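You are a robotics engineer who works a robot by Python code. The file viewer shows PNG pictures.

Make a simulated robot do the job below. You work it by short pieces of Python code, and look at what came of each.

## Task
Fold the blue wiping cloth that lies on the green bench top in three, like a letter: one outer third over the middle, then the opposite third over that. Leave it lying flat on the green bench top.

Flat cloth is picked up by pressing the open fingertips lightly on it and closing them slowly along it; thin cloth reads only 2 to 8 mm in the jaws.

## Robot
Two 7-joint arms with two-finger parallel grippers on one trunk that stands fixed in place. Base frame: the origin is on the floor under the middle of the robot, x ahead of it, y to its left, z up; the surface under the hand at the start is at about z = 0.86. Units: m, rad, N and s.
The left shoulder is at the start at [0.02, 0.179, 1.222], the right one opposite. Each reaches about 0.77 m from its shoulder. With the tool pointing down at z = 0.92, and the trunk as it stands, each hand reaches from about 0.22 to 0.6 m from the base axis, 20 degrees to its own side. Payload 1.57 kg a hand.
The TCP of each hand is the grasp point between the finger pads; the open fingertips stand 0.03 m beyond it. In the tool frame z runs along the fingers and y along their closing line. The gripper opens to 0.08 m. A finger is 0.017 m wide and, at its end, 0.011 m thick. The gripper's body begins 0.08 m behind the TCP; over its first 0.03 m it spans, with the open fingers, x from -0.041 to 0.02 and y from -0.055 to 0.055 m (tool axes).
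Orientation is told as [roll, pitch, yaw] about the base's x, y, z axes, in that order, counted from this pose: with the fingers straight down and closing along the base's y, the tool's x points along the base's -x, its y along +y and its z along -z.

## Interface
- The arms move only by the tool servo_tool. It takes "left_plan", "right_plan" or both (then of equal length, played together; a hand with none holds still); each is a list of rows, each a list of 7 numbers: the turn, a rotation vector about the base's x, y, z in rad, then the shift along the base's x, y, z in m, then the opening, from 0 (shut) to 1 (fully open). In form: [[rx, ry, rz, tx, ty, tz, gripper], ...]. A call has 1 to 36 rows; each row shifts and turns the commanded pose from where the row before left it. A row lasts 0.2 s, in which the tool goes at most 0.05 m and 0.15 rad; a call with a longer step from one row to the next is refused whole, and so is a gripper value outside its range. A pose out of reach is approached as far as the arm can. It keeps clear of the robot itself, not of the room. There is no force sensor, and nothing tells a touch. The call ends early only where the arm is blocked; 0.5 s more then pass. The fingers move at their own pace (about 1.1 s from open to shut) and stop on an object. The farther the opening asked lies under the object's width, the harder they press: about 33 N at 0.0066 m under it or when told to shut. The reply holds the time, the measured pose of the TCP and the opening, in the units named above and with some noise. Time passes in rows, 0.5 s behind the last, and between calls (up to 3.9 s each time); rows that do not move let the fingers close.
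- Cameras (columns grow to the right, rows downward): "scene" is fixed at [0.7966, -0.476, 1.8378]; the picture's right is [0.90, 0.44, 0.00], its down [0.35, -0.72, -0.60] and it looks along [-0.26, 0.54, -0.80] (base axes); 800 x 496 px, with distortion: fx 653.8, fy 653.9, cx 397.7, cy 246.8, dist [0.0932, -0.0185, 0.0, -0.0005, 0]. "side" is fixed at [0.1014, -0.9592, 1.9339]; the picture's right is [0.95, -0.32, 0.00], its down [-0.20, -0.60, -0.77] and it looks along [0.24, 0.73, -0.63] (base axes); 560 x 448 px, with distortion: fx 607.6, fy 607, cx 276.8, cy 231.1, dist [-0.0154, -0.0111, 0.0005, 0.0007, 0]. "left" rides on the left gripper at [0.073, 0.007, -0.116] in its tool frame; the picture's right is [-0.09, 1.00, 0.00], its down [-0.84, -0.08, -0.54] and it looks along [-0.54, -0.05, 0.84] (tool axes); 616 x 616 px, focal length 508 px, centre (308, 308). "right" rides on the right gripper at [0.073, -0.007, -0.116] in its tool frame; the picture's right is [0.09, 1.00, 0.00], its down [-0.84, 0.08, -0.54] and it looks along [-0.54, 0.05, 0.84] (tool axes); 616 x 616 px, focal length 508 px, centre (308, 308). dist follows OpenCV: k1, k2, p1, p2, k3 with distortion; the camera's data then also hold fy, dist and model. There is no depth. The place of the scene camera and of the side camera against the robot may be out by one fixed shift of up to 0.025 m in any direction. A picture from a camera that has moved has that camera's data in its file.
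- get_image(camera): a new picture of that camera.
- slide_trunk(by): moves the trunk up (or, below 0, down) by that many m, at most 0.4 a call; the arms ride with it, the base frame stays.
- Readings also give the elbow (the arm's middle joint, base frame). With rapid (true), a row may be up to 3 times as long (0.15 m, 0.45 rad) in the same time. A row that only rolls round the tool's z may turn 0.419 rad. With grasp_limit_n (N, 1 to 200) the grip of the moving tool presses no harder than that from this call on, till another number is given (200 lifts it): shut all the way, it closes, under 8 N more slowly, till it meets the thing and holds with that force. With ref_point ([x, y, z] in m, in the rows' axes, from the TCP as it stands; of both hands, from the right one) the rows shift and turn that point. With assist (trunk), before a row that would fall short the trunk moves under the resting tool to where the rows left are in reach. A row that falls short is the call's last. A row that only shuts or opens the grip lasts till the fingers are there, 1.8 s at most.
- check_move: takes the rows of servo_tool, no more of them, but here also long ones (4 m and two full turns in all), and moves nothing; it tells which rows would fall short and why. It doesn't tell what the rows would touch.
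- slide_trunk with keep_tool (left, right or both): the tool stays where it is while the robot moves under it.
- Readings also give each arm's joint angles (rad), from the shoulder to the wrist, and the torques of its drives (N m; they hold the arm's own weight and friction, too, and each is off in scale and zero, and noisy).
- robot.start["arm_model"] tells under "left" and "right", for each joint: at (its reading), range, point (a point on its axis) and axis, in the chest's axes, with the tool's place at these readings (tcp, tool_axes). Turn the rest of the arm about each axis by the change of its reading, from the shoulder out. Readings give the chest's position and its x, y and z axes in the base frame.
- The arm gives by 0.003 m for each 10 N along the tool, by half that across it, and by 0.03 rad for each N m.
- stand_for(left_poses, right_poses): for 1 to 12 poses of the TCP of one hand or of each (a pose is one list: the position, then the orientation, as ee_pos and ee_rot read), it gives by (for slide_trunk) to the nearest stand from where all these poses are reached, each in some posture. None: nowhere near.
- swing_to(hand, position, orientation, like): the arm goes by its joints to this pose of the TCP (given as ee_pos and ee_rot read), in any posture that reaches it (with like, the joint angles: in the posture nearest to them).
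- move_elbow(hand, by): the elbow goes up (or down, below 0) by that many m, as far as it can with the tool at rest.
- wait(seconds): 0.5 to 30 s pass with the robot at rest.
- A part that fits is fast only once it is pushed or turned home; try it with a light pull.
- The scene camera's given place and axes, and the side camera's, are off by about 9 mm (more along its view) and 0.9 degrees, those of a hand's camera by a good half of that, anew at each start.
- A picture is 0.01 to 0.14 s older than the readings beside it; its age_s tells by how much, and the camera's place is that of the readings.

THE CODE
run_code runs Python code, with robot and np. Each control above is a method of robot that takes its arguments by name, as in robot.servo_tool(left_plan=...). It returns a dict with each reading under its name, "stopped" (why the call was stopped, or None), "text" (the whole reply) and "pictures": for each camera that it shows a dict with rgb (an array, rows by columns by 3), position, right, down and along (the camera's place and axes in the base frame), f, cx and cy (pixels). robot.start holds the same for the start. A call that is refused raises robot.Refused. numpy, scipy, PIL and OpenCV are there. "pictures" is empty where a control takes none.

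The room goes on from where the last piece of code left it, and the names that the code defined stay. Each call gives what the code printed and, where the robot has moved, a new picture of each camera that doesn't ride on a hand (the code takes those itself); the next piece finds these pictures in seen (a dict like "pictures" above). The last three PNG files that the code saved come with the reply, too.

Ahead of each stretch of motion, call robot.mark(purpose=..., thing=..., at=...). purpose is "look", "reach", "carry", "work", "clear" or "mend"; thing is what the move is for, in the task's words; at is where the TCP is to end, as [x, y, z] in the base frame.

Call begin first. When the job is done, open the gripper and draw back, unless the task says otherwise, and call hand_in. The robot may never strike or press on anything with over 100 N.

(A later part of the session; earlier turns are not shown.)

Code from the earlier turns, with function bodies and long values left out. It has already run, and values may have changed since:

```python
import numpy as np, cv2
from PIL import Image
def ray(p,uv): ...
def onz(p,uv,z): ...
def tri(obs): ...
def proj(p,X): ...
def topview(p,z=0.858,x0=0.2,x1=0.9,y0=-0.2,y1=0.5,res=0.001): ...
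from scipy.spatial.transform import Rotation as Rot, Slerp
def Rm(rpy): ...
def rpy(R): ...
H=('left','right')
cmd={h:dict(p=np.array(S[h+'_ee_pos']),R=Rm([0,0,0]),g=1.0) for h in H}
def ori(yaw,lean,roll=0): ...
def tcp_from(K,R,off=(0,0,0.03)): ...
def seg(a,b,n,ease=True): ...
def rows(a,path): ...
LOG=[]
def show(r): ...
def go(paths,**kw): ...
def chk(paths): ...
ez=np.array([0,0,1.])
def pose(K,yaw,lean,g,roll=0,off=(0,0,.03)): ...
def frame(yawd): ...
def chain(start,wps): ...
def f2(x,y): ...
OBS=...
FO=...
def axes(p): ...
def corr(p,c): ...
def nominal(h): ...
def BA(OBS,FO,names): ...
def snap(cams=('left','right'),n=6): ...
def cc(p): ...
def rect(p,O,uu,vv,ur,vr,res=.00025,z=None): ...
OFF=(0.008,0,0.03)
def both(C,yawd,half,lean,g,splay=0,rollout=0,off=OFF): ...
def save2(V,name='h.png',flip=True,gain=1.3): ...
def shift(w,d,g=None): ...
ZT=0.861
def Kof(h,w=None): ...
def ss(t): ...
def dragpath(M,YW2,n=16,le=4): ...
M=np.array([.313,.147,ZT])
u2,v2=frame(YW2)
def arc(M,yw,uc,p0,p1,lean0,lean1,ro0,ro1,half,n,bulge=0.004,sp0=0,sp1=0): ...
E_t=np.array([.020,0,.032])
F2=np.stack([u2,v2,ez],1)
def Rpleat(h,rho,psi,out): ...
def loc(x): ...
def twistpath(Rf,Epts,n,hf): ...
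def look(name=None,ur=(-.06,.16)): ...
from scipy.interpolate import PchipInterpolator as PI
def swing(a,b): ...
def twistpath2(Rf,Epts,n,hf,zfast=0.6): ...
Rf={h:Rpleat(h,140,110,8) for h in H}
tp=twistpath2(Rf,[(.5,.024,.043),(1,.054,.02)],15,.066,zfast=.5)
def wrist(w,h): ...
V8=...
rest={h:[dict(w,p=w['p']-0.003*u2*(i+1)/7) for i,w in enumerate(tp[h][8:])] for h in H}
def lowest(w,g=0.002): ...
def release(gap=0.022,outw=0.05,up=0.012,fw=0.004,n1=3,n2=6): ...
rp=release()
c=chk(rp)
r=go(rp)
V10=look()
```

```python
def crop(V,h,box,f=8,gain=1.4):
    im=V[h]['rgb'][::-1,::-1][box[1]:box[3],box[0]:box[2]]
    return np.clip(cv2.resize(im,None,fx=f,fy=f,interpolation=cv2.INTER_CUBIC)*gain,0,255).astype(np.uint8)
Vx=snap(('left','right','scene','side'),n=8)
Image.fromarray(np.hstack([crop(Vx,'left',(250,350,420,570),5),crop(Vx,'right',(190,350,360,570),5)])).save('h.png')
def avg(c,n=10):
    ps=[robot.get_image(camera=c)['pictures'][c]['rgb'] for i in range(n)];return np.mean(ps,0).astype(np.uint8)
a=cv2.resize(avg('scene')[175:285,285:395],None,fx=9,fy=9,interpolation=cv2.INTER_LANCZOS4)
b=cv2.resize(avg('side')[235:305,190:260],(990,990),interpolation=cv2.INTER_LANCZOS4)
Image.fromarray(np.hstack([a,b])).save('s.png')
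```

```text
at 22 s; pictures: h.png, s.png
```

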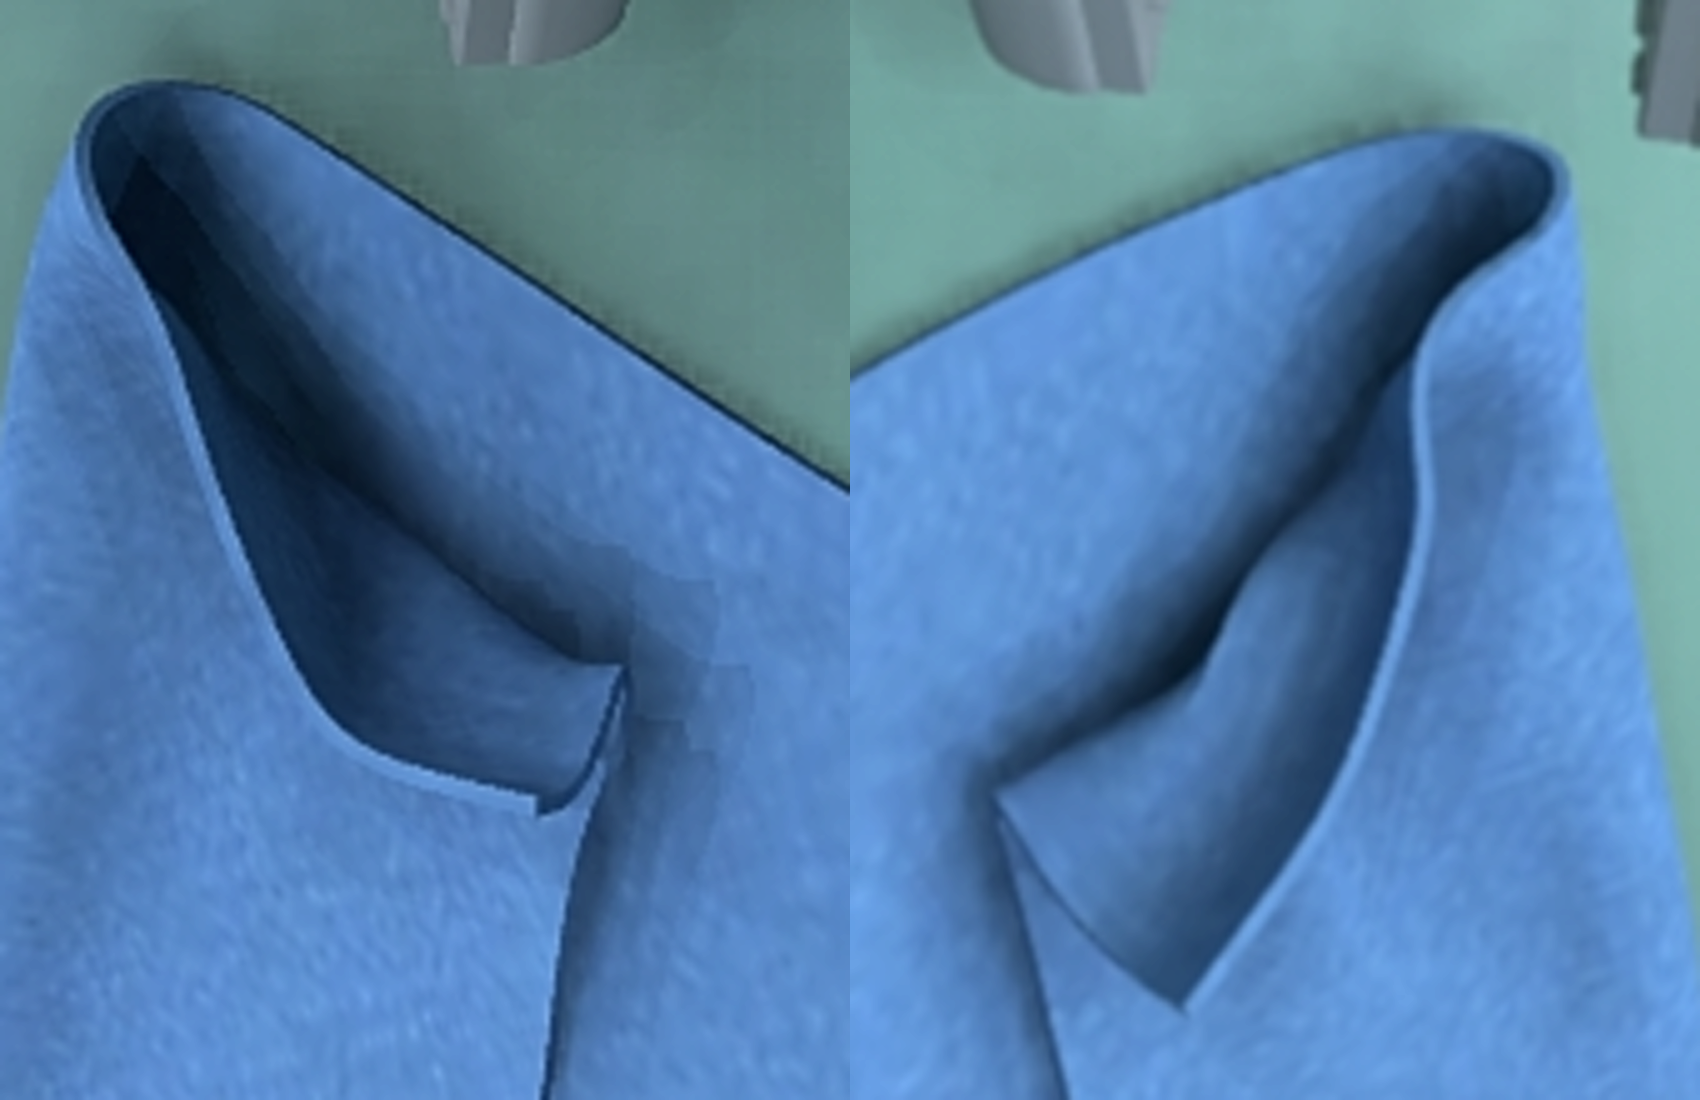

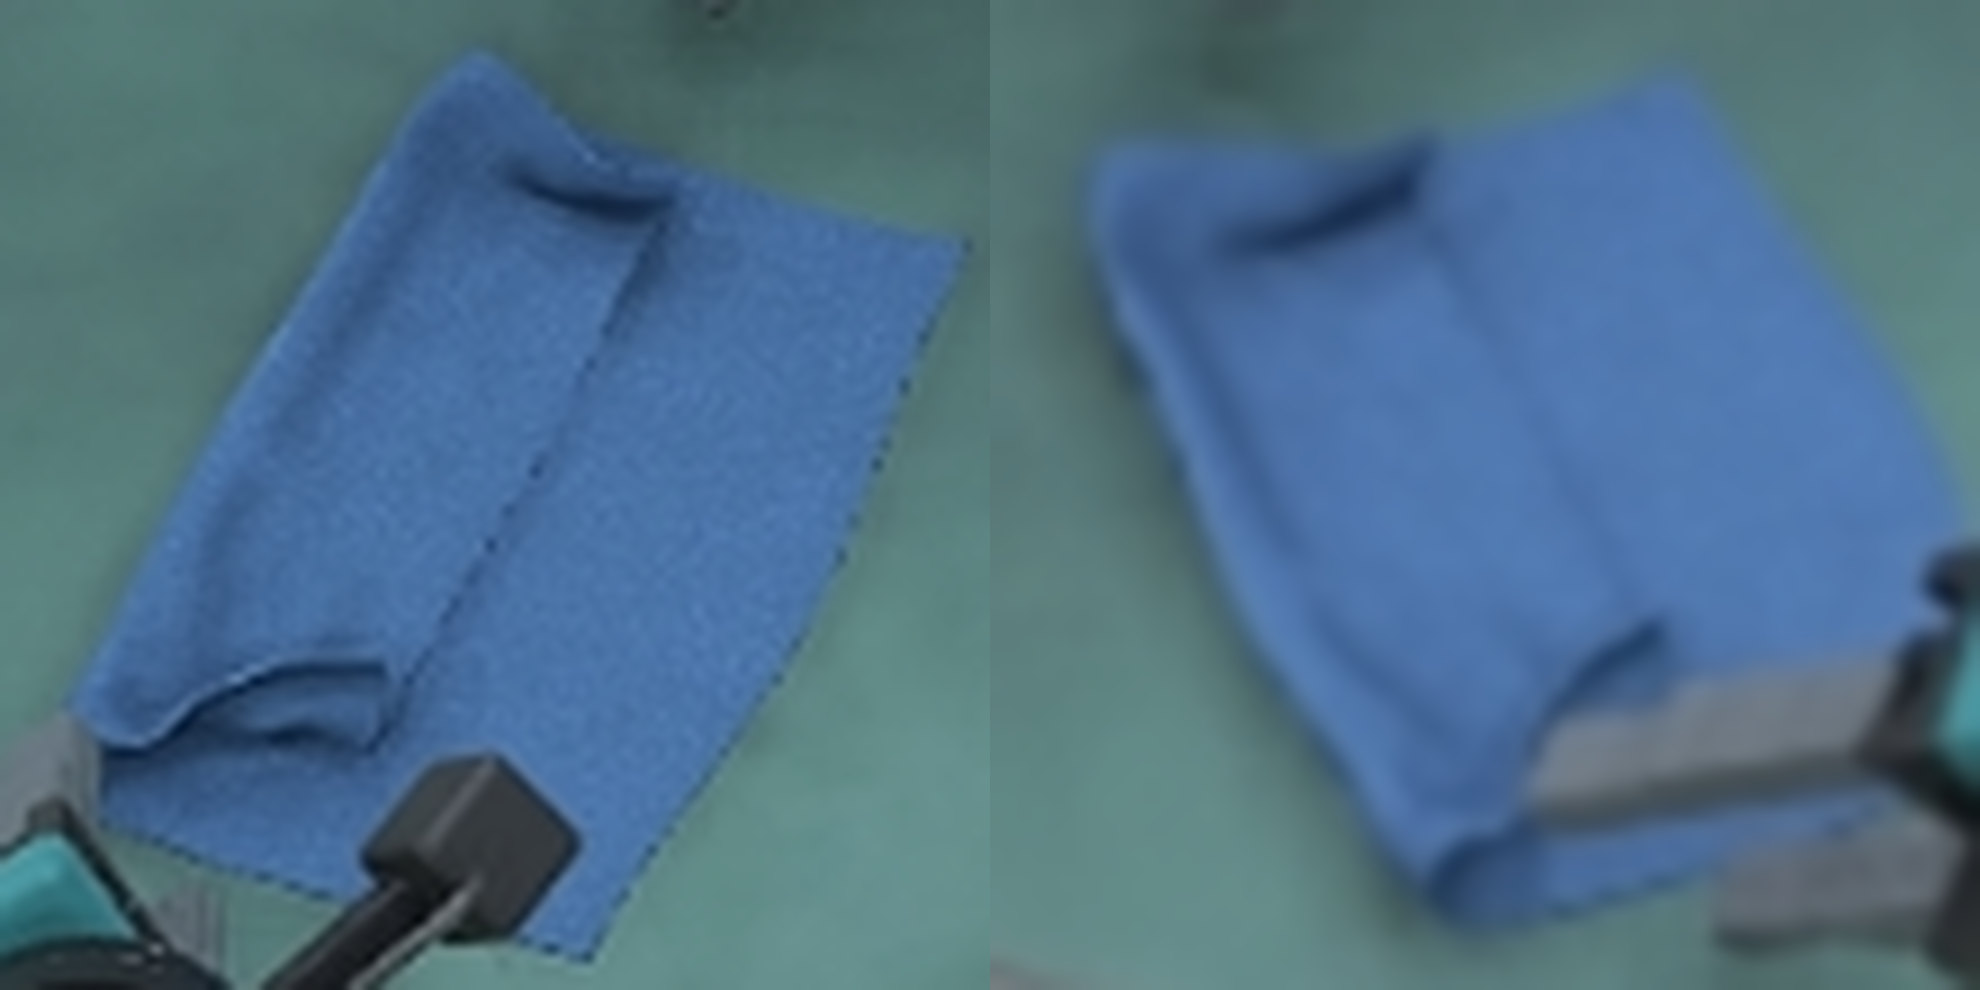

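```python
def unflip(x,y): return (615-x,615-y)
def hc(x,y): return unflip((x+.5)/1.5-.5,(y+.5)/1.5-.5)   # from the 1848 px pair picture (x within own half)
def sc9(x,y): return (285+(x+.5)/9-.5,175+(y+.5)/9-.5)
def sd14(x,y): return (190+(x-990+.5)/14.14-.5,235+(y+.5)/14.14-.5)
OBS2=OBS+[(V8['left'],'E',hc(857,213)),(V10['left'],'E',hc(879,799)),(V10['scene'],'E',sc9(972,240)),(V10['side'],'E',sd14(1680,62)),
(V8['right'],'F',hc(1006-924,209)),(V10['right'],'F',hc(948-924,791)),(V10['scene'],'F',sc9(592,963)),
(V10['right'],'G',(358.4,63.4)),(V10['scene'],'G',sc9(385,662)),(V10['side'],'G',sd14(1662,618)),
(V10['right'],'I',(395.8,106.4)),(V10['scene'],'I',sc9(372,748)),
(V10['left'],'J',(257.8,104.4)),(V10['scene'],'J',sc9(675,192)),(V10['side'],'J',sd14(1438,138))]
CAL2,X2=BA(OBS2,FO,list('ABCDEFGIJ'))
for k in 'EFGIJ': print(k,loc(X2[k]))
```

```text
cost 18.427704457849373 122 w 0.007973929623805984
left [-0.0035 -0.0051  0.0005  0.0045 -0.012   0.003 ]
right [-0.0012 -0.004  -0.0023 -0.003  -0.0032 -0.0035]
scene [ 0.0003 -0.0007  0.0069 -0.0163  0.0014  0.0102]
side [ 0.0062  0.0014  0.0035 -0.0076  0.0148 -0.0123]
A [0.5049 0.2637 0.861 ] [0.0009 0.0009 0.0014]
B [0.6866 0.3408 0.8606] [0.0017 0.0016 0.0014]
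C [0.7643 0.1606 0.8601] [0.0019 0.0014 0.0014]
D [0.5816 0.0835 0.8604] [0.001  0.0008 0.0013]
E [0.4295 0.2557 0.86  ] [0.0004 0.0005 0.0011]
F [0.4417 0.0579 0.8608] [0.0005 0.0006 0.0015]
G [0.3791 0.0922 0.8801] [0.0014 0.0018 0.0024]
I [0.3767 0.0861 0.8562] [0.0063 0.0072 0.0118]
J [0.3737 0.2284 0.8781] [0.0007 0.0008 0.0011]
[-0.3  0.3 -0.3  0.4 -0.4 -0.2 -0.6  0.1 -0.1  0.2  0.4  0.4  0.4 -1.2
  0.8 -0.4 -0.1 -0.7 -0.7  0.8  1.2  0.7 -0.2  0.3 -0.2 -0.3  0.7 -0.6
  0.4 -0.1 -0.2 -0.2  0.  -0.4  0.2  1.   0.4 -0.5 -0.3  0.4  0.5  0.7
 -0.3 -0.1  0.7 -0.1 -0.9 -0.6  0.1  0.  -0.1  0.2 -0.2 -0.5 -0.1 -0.4
 -0.4  0.5 -0.  -0.2  0.3 -0.4 -0.4  0.6  0.1 -0.6 -0.1  1.   0.1  0.9
 -0.4 -0.4  0.1  0.4 -0.2  0.4  0.   0.   0.2  0.4  0.3 -0.7  0.4 -0.
 -0.7  0.5 -0.3 -0.6  0.9  0.2 -0.4 -0.6 -0.8 -0.5  0.7  0.1 -0.6 -0.2]
E [ 0.1255  0.0982 -0.001 ]
F [ 0.1205 -0.1    -0.0002]
G [ 0.061  -0.0603  0.0191]
I [ 0.0582 -0.0663 -0.0048]
J [0.0676 0.0758 0.0171]
at 22 s; pictures: none, as the robot has not moved
```

```python
CAL=CAL2;ZC=0.8605
Image.fromarray(np.hstack([rect(V10[h],M,u2,v2,(-.04,.15),(-.12,.12),res=.0004,z=ZC+.002) for h in('left','right','scene')])).save('t.png')
SG={'left':1,'right':-1}
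def Rgrasp(h,alpha,lam):
    # camera on the far-inward side; ridge d0 points back and outward by alpha; lam>0: fingers lean along d0
    a,l=np.radians([alpha,lam]);d0=np.array([-np.cos(a),SG[h]*np.sin(a),0])
    z=np.sin(l)*d0-np.cos(l)*ez;x=-np.cos(l)*d0-np.sin(l)*ez
    return F2@np.stack([x,np.cross(z,x),z],1)
def W(l): return M+F2@np.array(l,float)
def fingerpose(h,l,R,g):
    # pose at which the inner (far-side) finger's lowest pad edge is at local point l
    y=R[:,1];sy=-np.sign((F2.T@y)[1]*SG[h])
    xl=-0.008*np.sign(R[2,0]) if abs(R[2,0])>.02 else 0
    return dict(p=W(l)-R@np.array([xl,sy*g*.04,.03]),R=R,g=g)
for al,lam,g in((35,-10,.8),(40,-15,.8),(30,-5,.9),(25,0,1)):
    Rg={h:Rgrasp(h,al,lam) for h in H}
    s0={h:fingerpose(h,(.040,SG[h]*.040,.035),Rg[h],g) for h in H}
    s1={h:fingerpose(h,(.042,SG[h]*.042,.006),Rg[h],g) for h in H}
    s2={h:fingerpose(h,(.052,SG[h]*.108,.006),Rg[h],g) for h in H}
    s3={h:pose(W((.112,SG[h]*.085,0)),0,0,.3) for h in H}
    for h in H: s3[h]=dict(p=W((.112,SG[h]*.085,0))-Rg[h]@np.array([0,0,.03]),R=Rg[h],g=.3)
    print(al,lam,'turn',Rot.from_matrix(Rg['left']@cmd['left']['R'].T).magnitude(),'cam v',loc(s1['left']['p']+Rg['left']@np.array([.095,0,-.12])),'tcp',loc(s1['left']['p']))
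    chk(chain(cmd,[(s0,8),(s1,2),(s2,4),(s3,3)]))
```

```text
35 -10 turn 0.9574089589303113 cam v [0.1221 0.025  0.1716] tcp [0.0625 0.0667 0.0369]
left hand would fall short: row 6, 7, 8 (row 6: joint 7 at its end (1 is at the shoulder); short by 0.011 m and 0.122 rad; another posture of the arm reaches the last pose; with assist the robot looks for a place from which the rows are in reach)
40 -15 turn 0.9155463633210442 cam v [0.109  0.0275 0.1775] tcp [0.0625 0.0665 0.037 ]
every row is in reach
30 -5 turn 1.0051470042312507 cam v [0.1375 0.0284 0.1644] tcp [0.0646 0.0705 0.0366]
left hand would fall short: row 6, 7, 8, 9, 10, 11, 12, 13, 14, 15, 16, 17 (row 6: joint 3, 7 at its end (1 is at the shoulder); short by 0.008 m and 0.105 rad; another posture of the arm reaches the last pose; with assist the robot looks for a place from which the rows are in reach)
25 0 turn 1.0577123181965782 cam v [0.145  0.0381 0.156 ] tcp [0.0589 0.0783 0.036 ]
left hand would fall short: row 6, 7, 8, 9, 10, 11, 12, 13, 14, 15, 16, 17 (row 6: joint 3, 7 at its end (1 is at the shoulder); short by 0.009 m and 0.14 rad; another posture of the arm reaches the last pose; with assist the robot looks for a place from which the rows are in reach)
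at 22 s; pictures: scene, side, t.png
```

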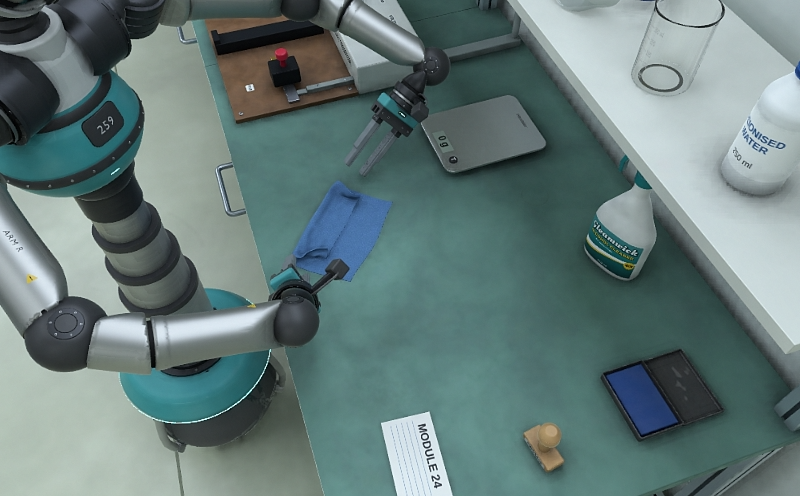

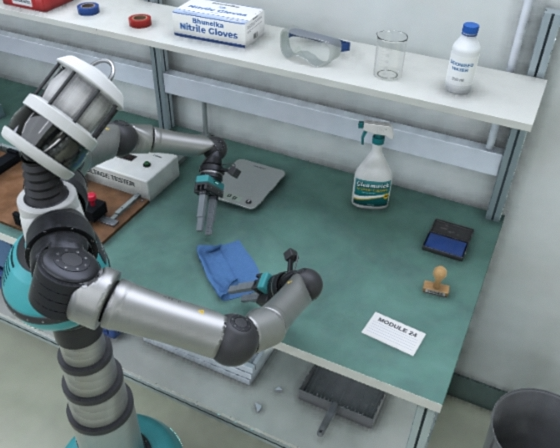

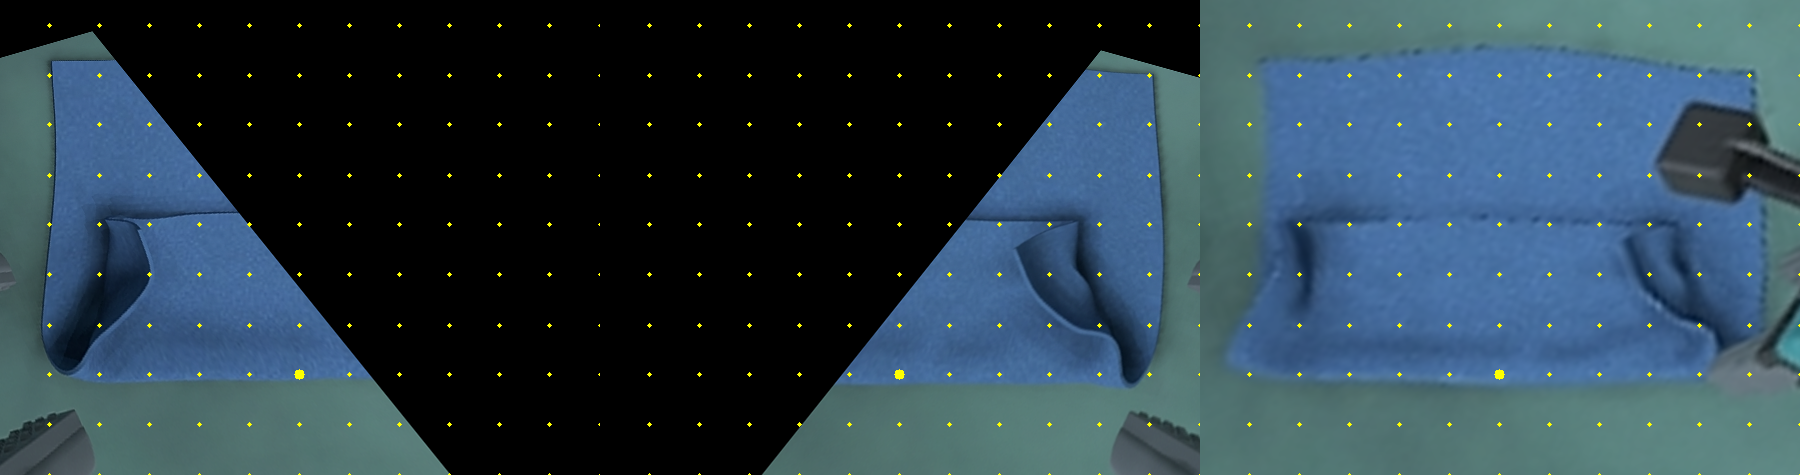

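```python
from scipy.interpolate import CubicSpline
Rg={h:Rgrasp(h,40,-15) for h in H};ZB={'left':0,'right':.0012}
def blend(a,b,t):
    return Slerp([0,1],Rot.from_matrix([a,b]))(np.clip(t,0,1)).as_matrix()
def tipc(w): return loc(w['p']+w['R']@np.array([0,0,.03]))
def viapath(h,end,vias,n,rend=.8,gend=.7):
    a=cmd[h];ts=[0]+[x[0] for x in vias]+[1];pts=[tipc(a)]+[np.array(x[1]) for x in vias]+[tipc(end)]
    f=PI(ts,pts);out=[]
    for i in range(1,n+1):
        t=i/n;q=min(t/rend,1);R=blend(a['R'],end['R'],.7*q+.3*ss(q))
        out.append(dict(p=W(f(t))-R@np.array([0,0,.03]),R=R,g=a['g']+(end['g']-a['g'])*min(t/gend,1)))
    return out
s1={h:fingerpose(h,(.043,SG[h]*.046,.0058+ZB[h]),Rg[h],.8) for h in H}
pa={}
for h in H:
    e=tipc(s1[h]);print(tipc(cmd[h]),e)
    pa[h]=viapath(h,s1[h],[(.3,(.045,SG[h]*.11,.052)),(.65,(e[0]-.002,e[1]+SG[h]*.003,.038)),(.9,(e[0],e[1],e[2]+.005))],11,rend=.75)
print([round(lowest(w,w['g']*.08),4) for w in pa['left']])
print([round(loc(w['p']+w['R']@np.array([.095,0,-.12]))[1],3) for w in pa['left']])
c=chk(pa)
if 'every row' in c['text']:
    robot.mark(purpose='mend',thing='turned-in corners of the blue wiping cloth',at=[float(x) for x in s1['left']['p']])
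    r=go(pa);V11=look()
```

```text
[0.0363 0.1229 0.0335] [0.0695 0.0655 0.0079]
[ 0.0363 -0.1229  0.0335] [ 0.0695 -0.0655  0.0091]
[np.float64(0.0242), np.float64(0.0309), np.float64(0.0352), np.float64(0.0366), np.float64(0.0363), np.float64(0.0349), np.float64(0.0329), np.float64(0.0284), np.float64(0.0184), np.float64(0.0102), np.float64(0.0058)]
[np.float64(0.156), np.float64(0.146), np.float64(0.133), np.float64(0.116), np.float64(0.091), np.float64(0.066), np.float64(0.047), np.float64(0.035), np.float64(0.032), np.float64(0.032), np.float64(0.032)]
every row is in reach
left pos [0.3711 0.2246 0.8981] err mm [0.9 1.8 0.3] rot err [-0.0061 -0.0021  0.0042] open 0.064
   q [0.204, 0.616, -0.152, 2.054, 0.78, -1.801, 2.995] tau [7.3, 4.46, 3.57, 3.42, 0.05, 0.29, -0.16] elbow [0.0957, 0.3454, 0.9896]
right pos [0.3815 0.0826 0.8987] err mm [-0.9  0.3 -0.3] rot err [-0.0027  0.0027  0.0032] open 0.0638
   q [1.597, 0.152, -2.016, 1.703, -1.822, 0.953, 0.874] tau [8.12, -0.05, 7.98, -0.05, -0.02, -0.11, -0.15] elbow [0.3104, -0.1981, 1.2138]
t 25.8 stopped None chest [-0.0006, 0.0007, 1.2217]
at 26 s; pictures: scene, side, h.png, t.png, s.png
```

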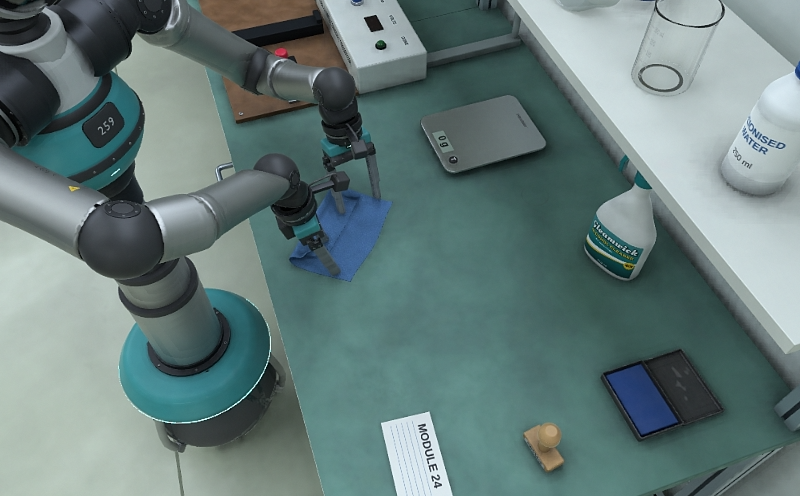

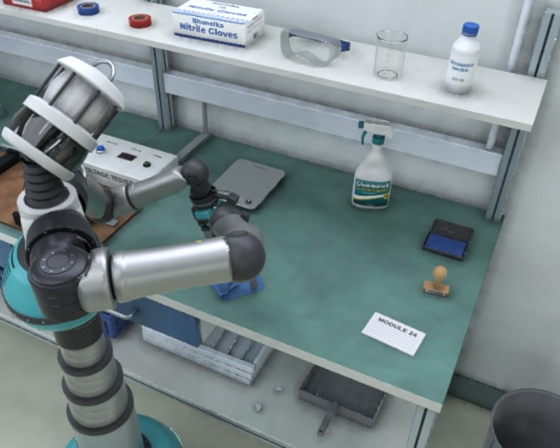

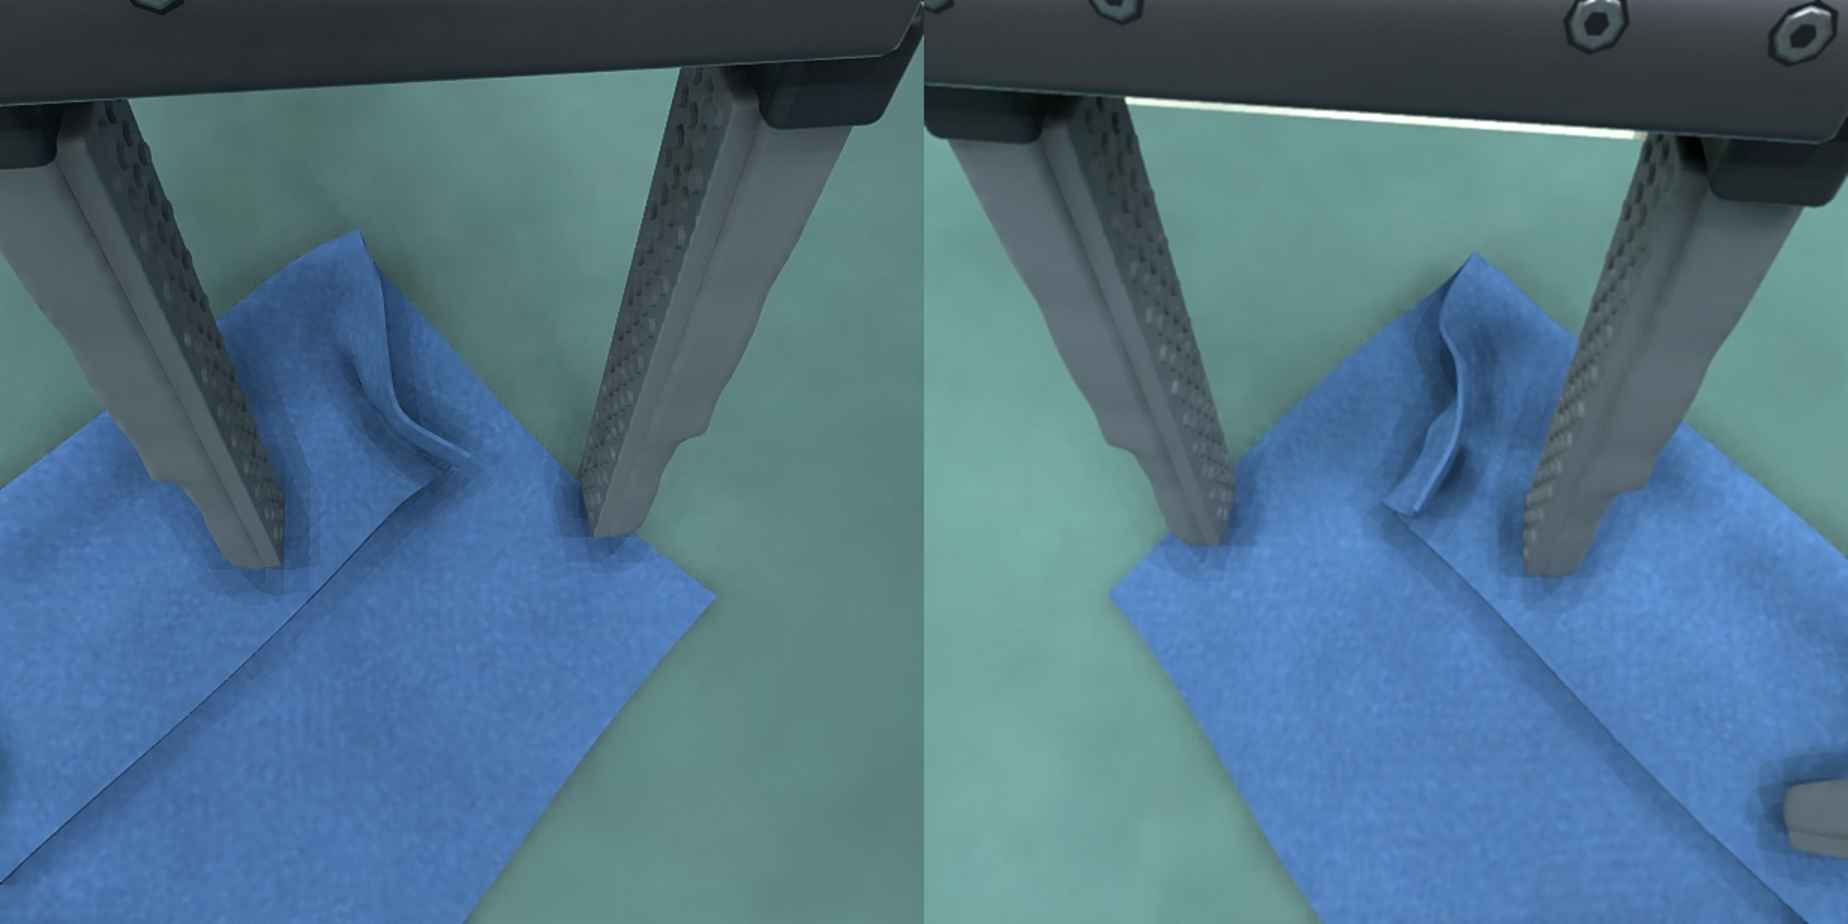

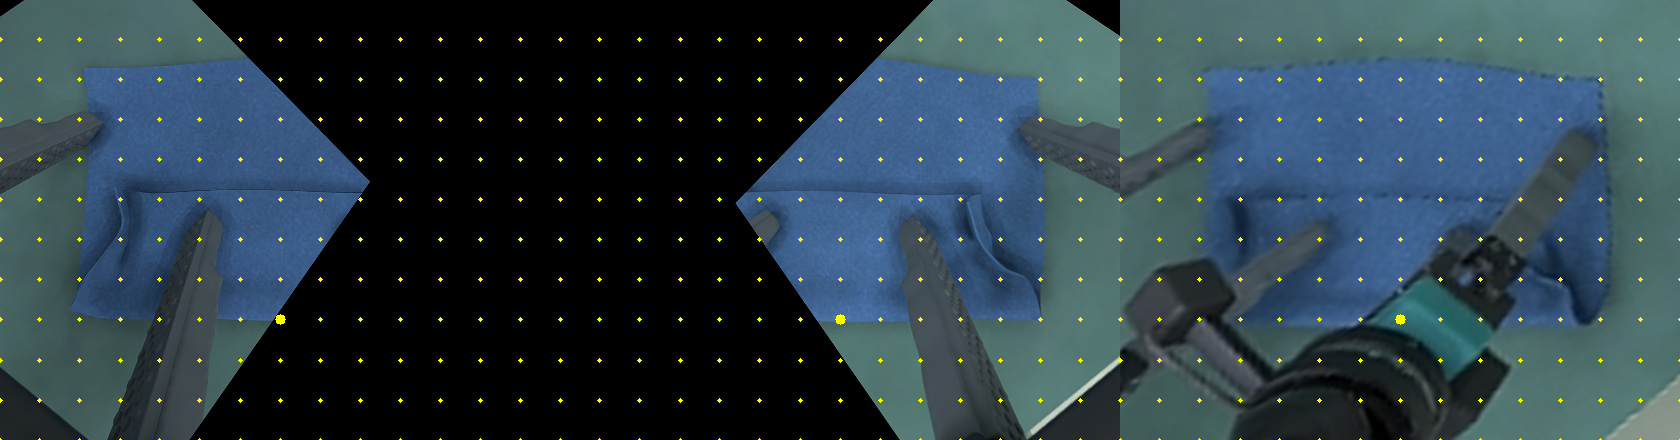

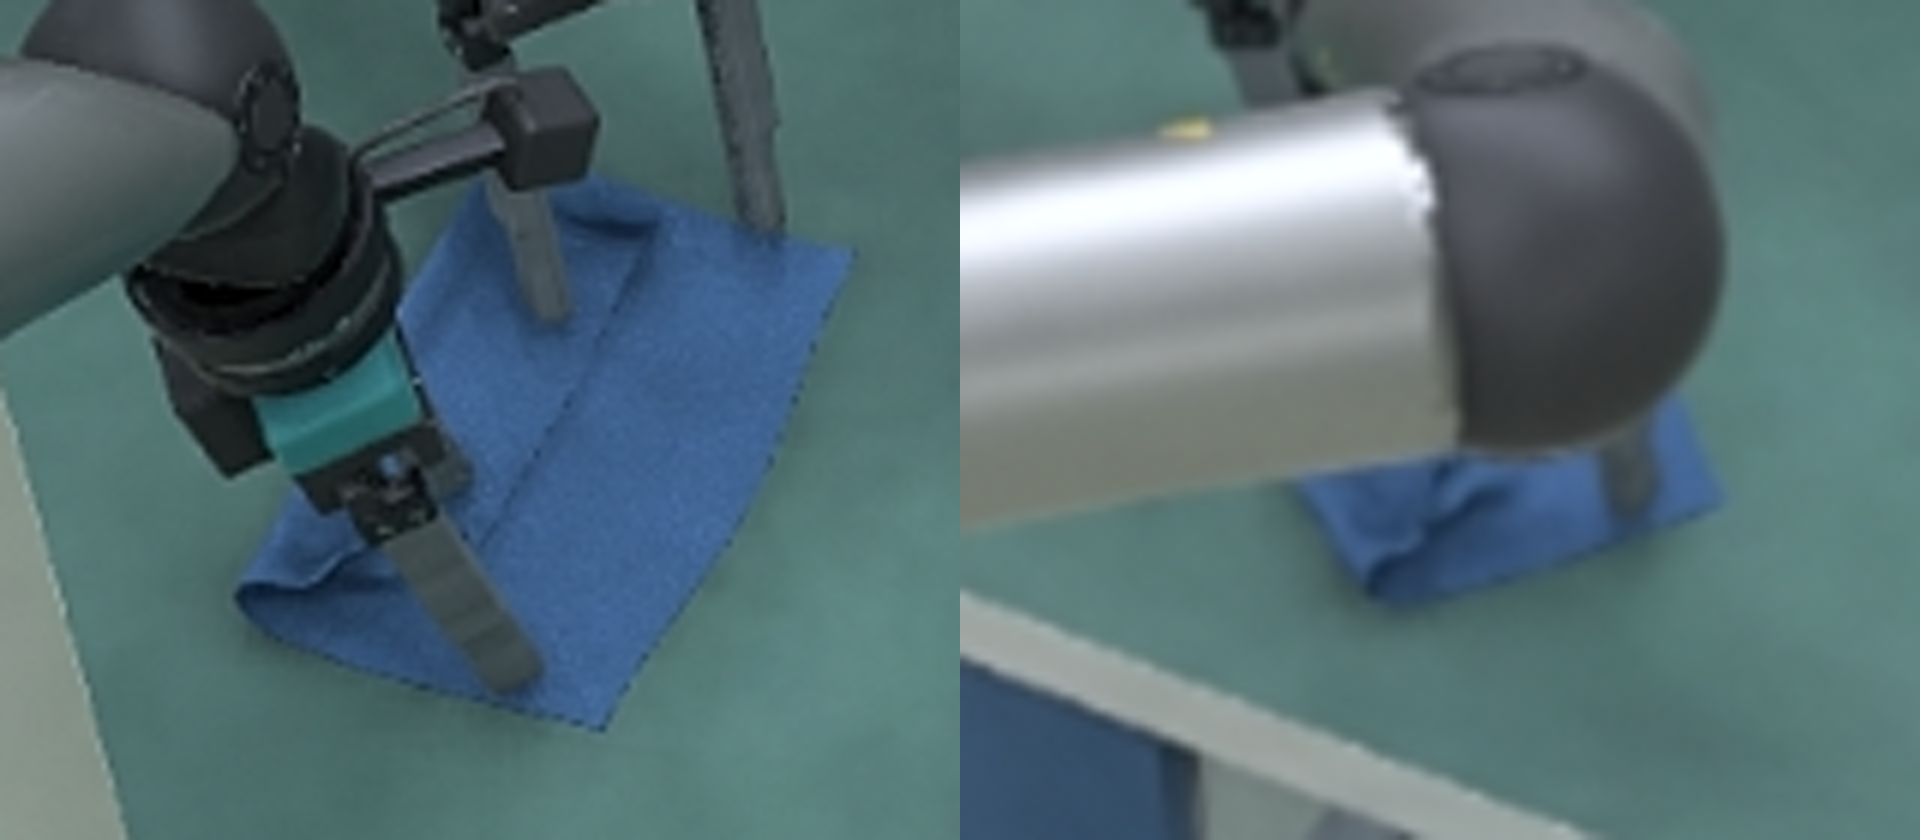

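```python
Rg2={h:Rgrasp(h,45,-13) for h in H}
s2={h:fingerpose(h,(.045,SG[h]*.110,.0048+ZB[h]),Rg2[h],.8) for h in H}
pa=chain(cmd,[(s2,8)])
c=chk(pa)
if 'every row' in c['text']:
    r=go(pa);V12=look()
```

```text
every row is in reach
left pos [0.3714 0.285  0.8972] err mm [1.8 0.7 0.4] rot err [-0.0014 -0.0016  0.0005] open 0.064
   q [0.175, 0.728, -0.047, 1.943, 0.901, -1.77, 2.775] tau [7.22, 6.74, 3.8, 3.2, 0.03, 0.24, -0.17] elbow [0.0847, 0.3728, 1.0085]
right pos [0.3914 0.0219 0.8979] err mm [-1.2  0.3 -0.1] rot err [0.0018 0.0036 0.0018] open 0.0638
   q [1.618, 0.332, -2.044, 1.773, -1.768, 0.925, 0.646] tau [8.58, -0.3, 8.03, -0.33, 0.09, -0.04, -0.17] elbow [0.3029, -0.2508, 1.2226]
t 27.7 stopped None chest [-0.0007, 0.0007, 1.2217]
at 28 s; pictures: scene, side, h.png, t.png, s.png
```

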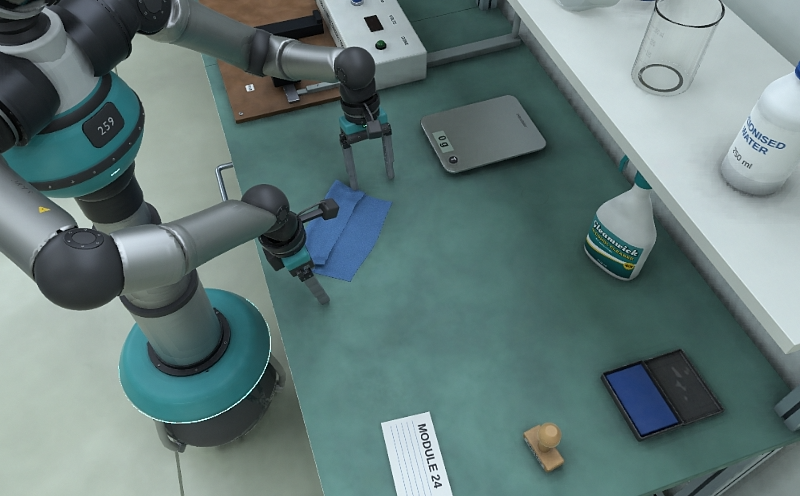

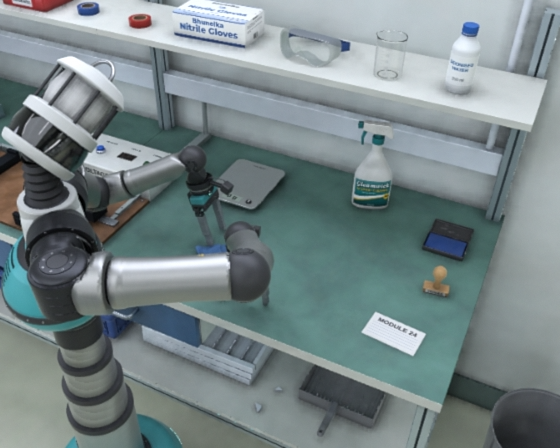

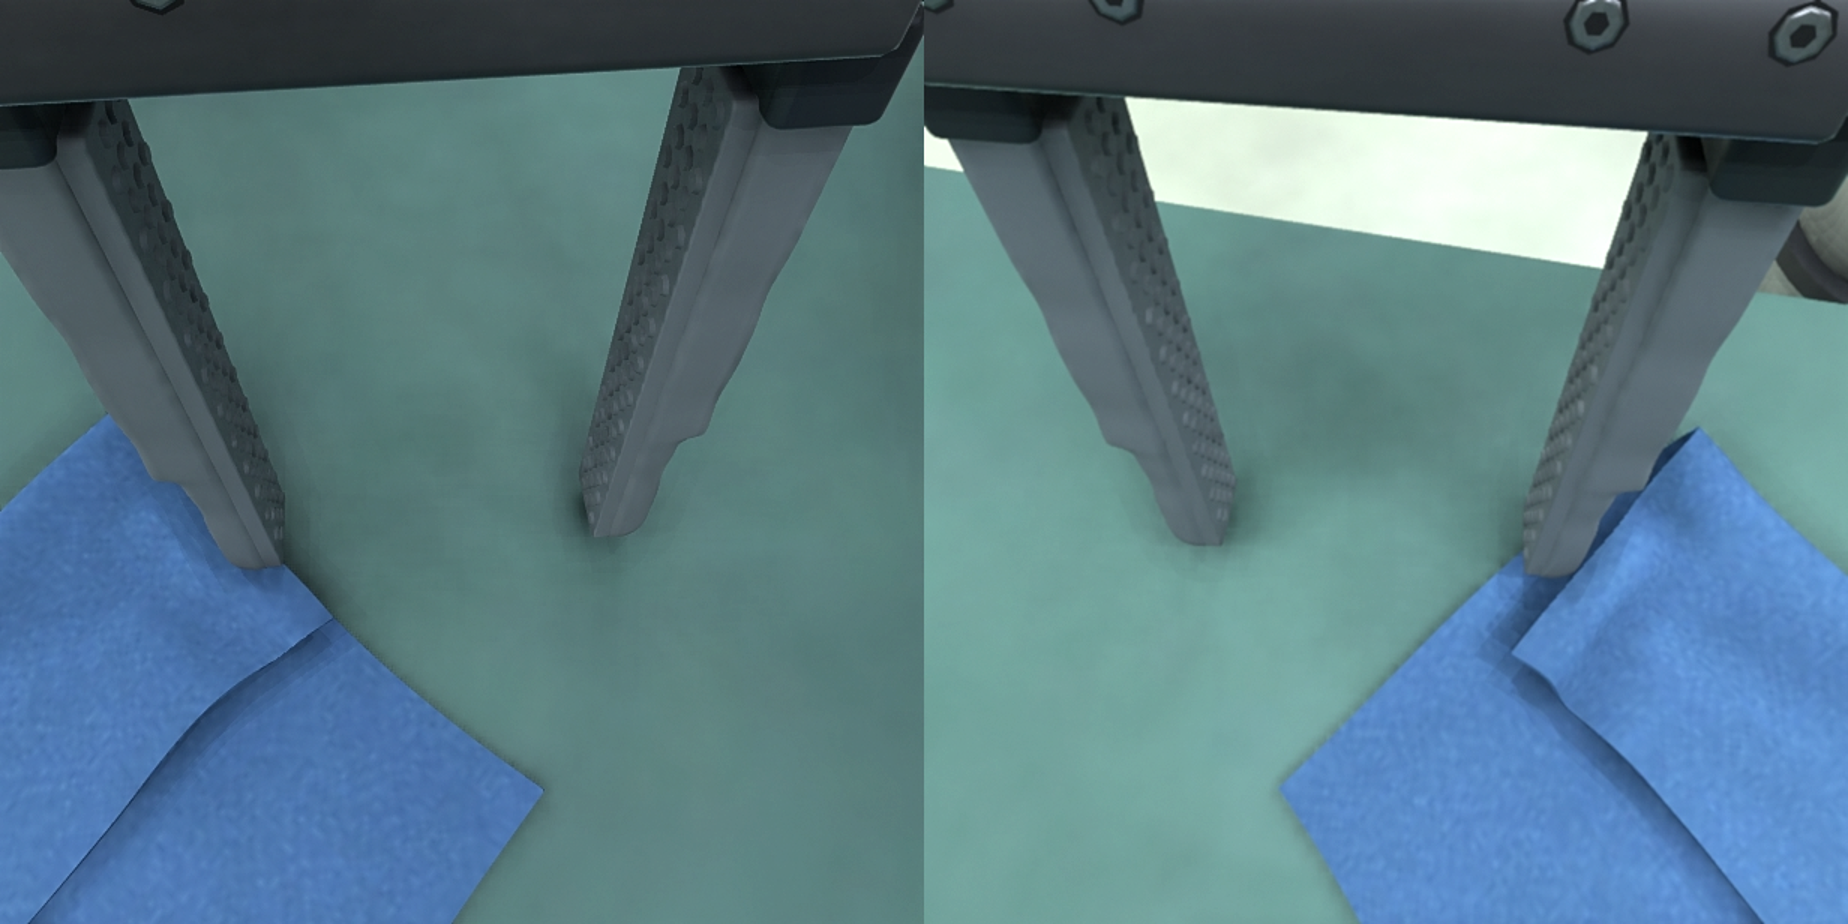

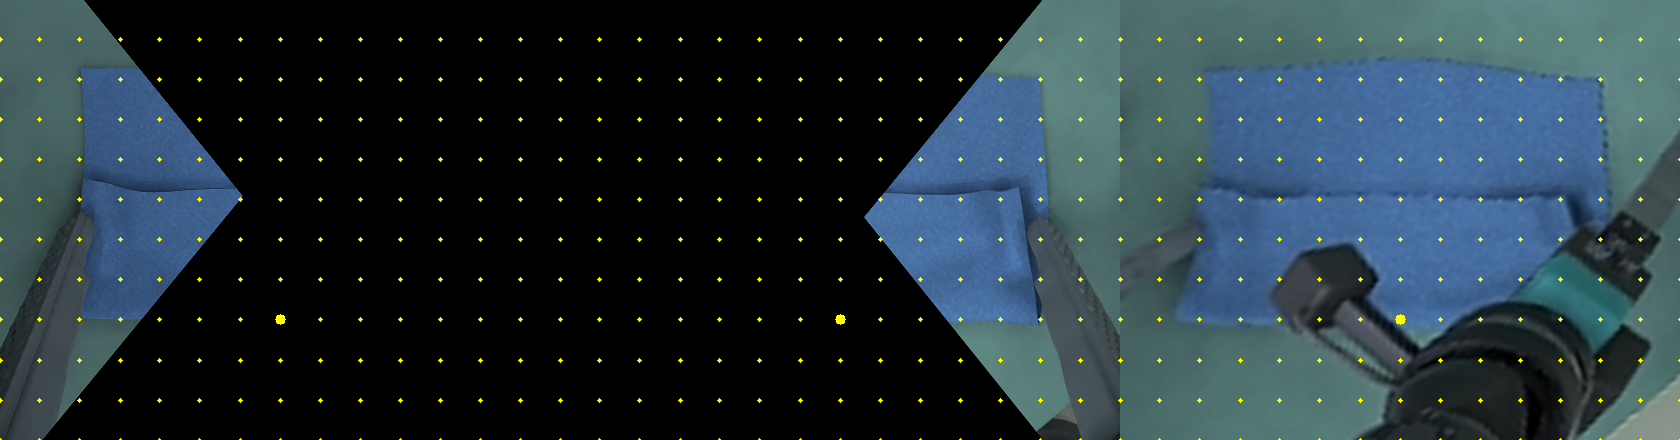

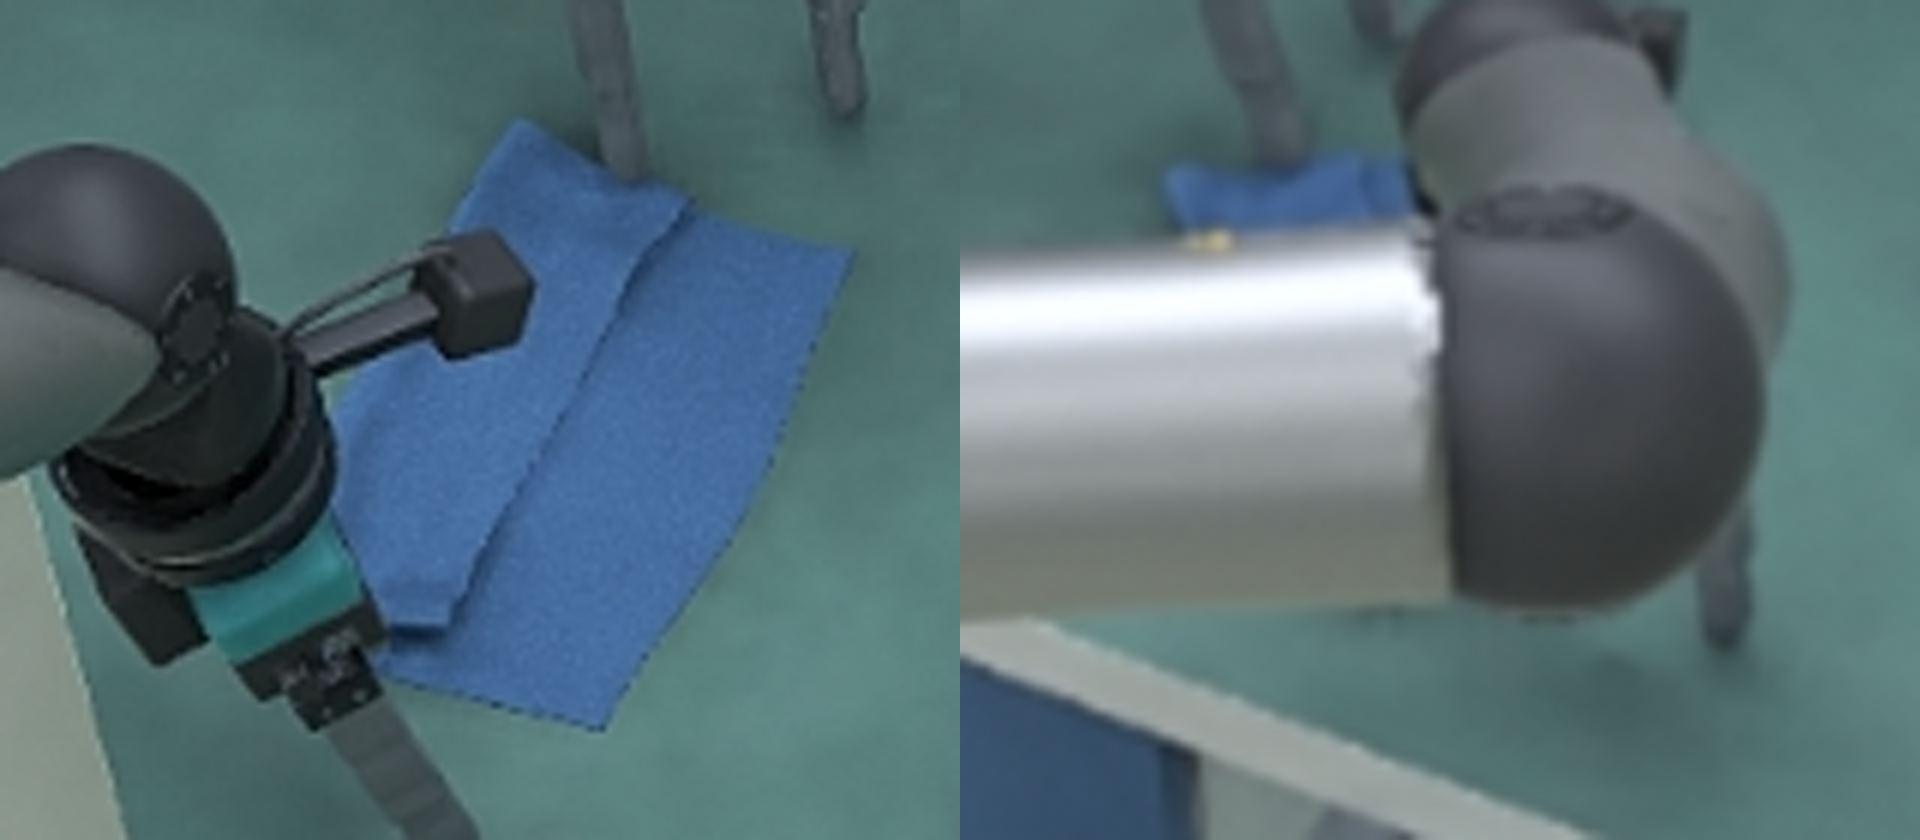

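```python
KC=np.array([-.008,0,.03])
def kpose(l,R,g): return dict(p=W(l)-R@KC,R=R,g=g)
def kc(w): return loc(w['p']+w['R']@KC)
corner={'left':np.array([.1255,.0987,0]),'right':np.array([.121,-.100,0])}
diag={h:np.array([-.7071,-SG[h]*.7071,0]) for h in H}
g2={h:kpose(corner[h]+.0225*diag[h]+[0,0,.005+ZB[h]],Rg2[h],.325) for h in H}
pa={}
for h in H:
    a,e=tipc(cmd[h]),tipc(g2[h]);print(a,e)
    pa[h]=viapath(h,g2[h],[(.25,(a[0]+.004,a[1],.02)),(.75,(e[0]-.003,e[1]+SG[h]*.004,.016))],8,gend=.8)
c=chk(pa)
if 'every row' in c['text']:
    robot.mark(purpose='reach',thing='far corners of the blue wiping cloth',at=[float(x) for x in g2['left']['p']])
    r=go(pa);V13=look()
    def marks(V,name='h.png'):
        ims=[]
        for h in H:
            p=cc(V[h]);im=np.clip(cv2.resize(V[h]['rgb'],None,fx=3,fy=3,interpolation=cv2.INTER_CUBIC)*1.3,0,255).astype(np.uint8)
            # tool pose as the camera's data give it
            Mx=axes(V[h]);R=Mx@axes(nominal(h)).T;t=V[h]['position']-R@nominal(h)['position'];o=LOG[-1][h+'_opening']
            for sy in(-1,1):
                for x in(-.008,.008):
                    X_=t+R@np.array([x,sy*o/2,.03]);Y_=X_.copy();Y_[2]=ZC
                    print(h,x,sy,loc(X_))
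                    for Q,col in((X_,(255,0,0)),(Y_,(255,255,0))): cv2.circle(im,tuple(((proj(p,Q)[0]+.5)*3).astype(int).tolist()),4,col,-1)
            ims.append(im[::-1,::-1][700:1500,500:1350])
        Image.fromarray(np.hstack(ims)).save(name)
    marks(V13)
```

```text
[0.0731 0.1271 0.0066] [0.1151 0.0773 0.0068]
[ 0.0731 -0.1271  0.0078] [ 0.1106 -0.0786  0.008 ]
every row is in reach
left pos [0.417 0.238 0.897] err mm [ 1.2 -0.4 -0. ] rot err [-0.0016  0.0012  0.0011] open 0.0261
   q [0.386, 0.6, -0.225, 1.803, 0.794, -1.789, 2.817] tau [9.82, 4.56, 3.83, 3.29, 0.12, 0.23, -0.13] elbow [0.139, 0.3382, 1.0063]
right pos [0.4252 0.0731 0.8971] err mm [-0.5 -0.1 -1.1] rot err [0.0003 0.0048 0.0018] open 0.0256
   q [1.571, 0.145, -1.995, 1.491, -1.655, 0.948, 0.524] tau [9.14, 0.51, 8.14, -0.25, 0.08, -0.05, -0.18] elbow [0.3132, -0.1965, 1.211]
t 30.1 stopped None chest [0.0006, -0.0, 1.2234]
left -0.008 -1 [0.1209 0.0939 0.0043]
left 0.008 -1 [0.1319 0.0829 0.0079]
left -0.008 1 [0.1024 0.0755 0.0043]
left 0.008 1 [0.1134 0.0645 0.0079]
right -0.008 -1 [ 0.0966 -0.0764  0.0054]
right 0.008 -1 [ 0.1076 -0.0653  0.0089]
right -0.008 1 [ 0.1147 -0.0944  0.0053]
right 0.008 1 [ 0.1257 -0.0834  0.0089]
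at 30 s; pictures: scene, side, t.png, s.png, h.png
```

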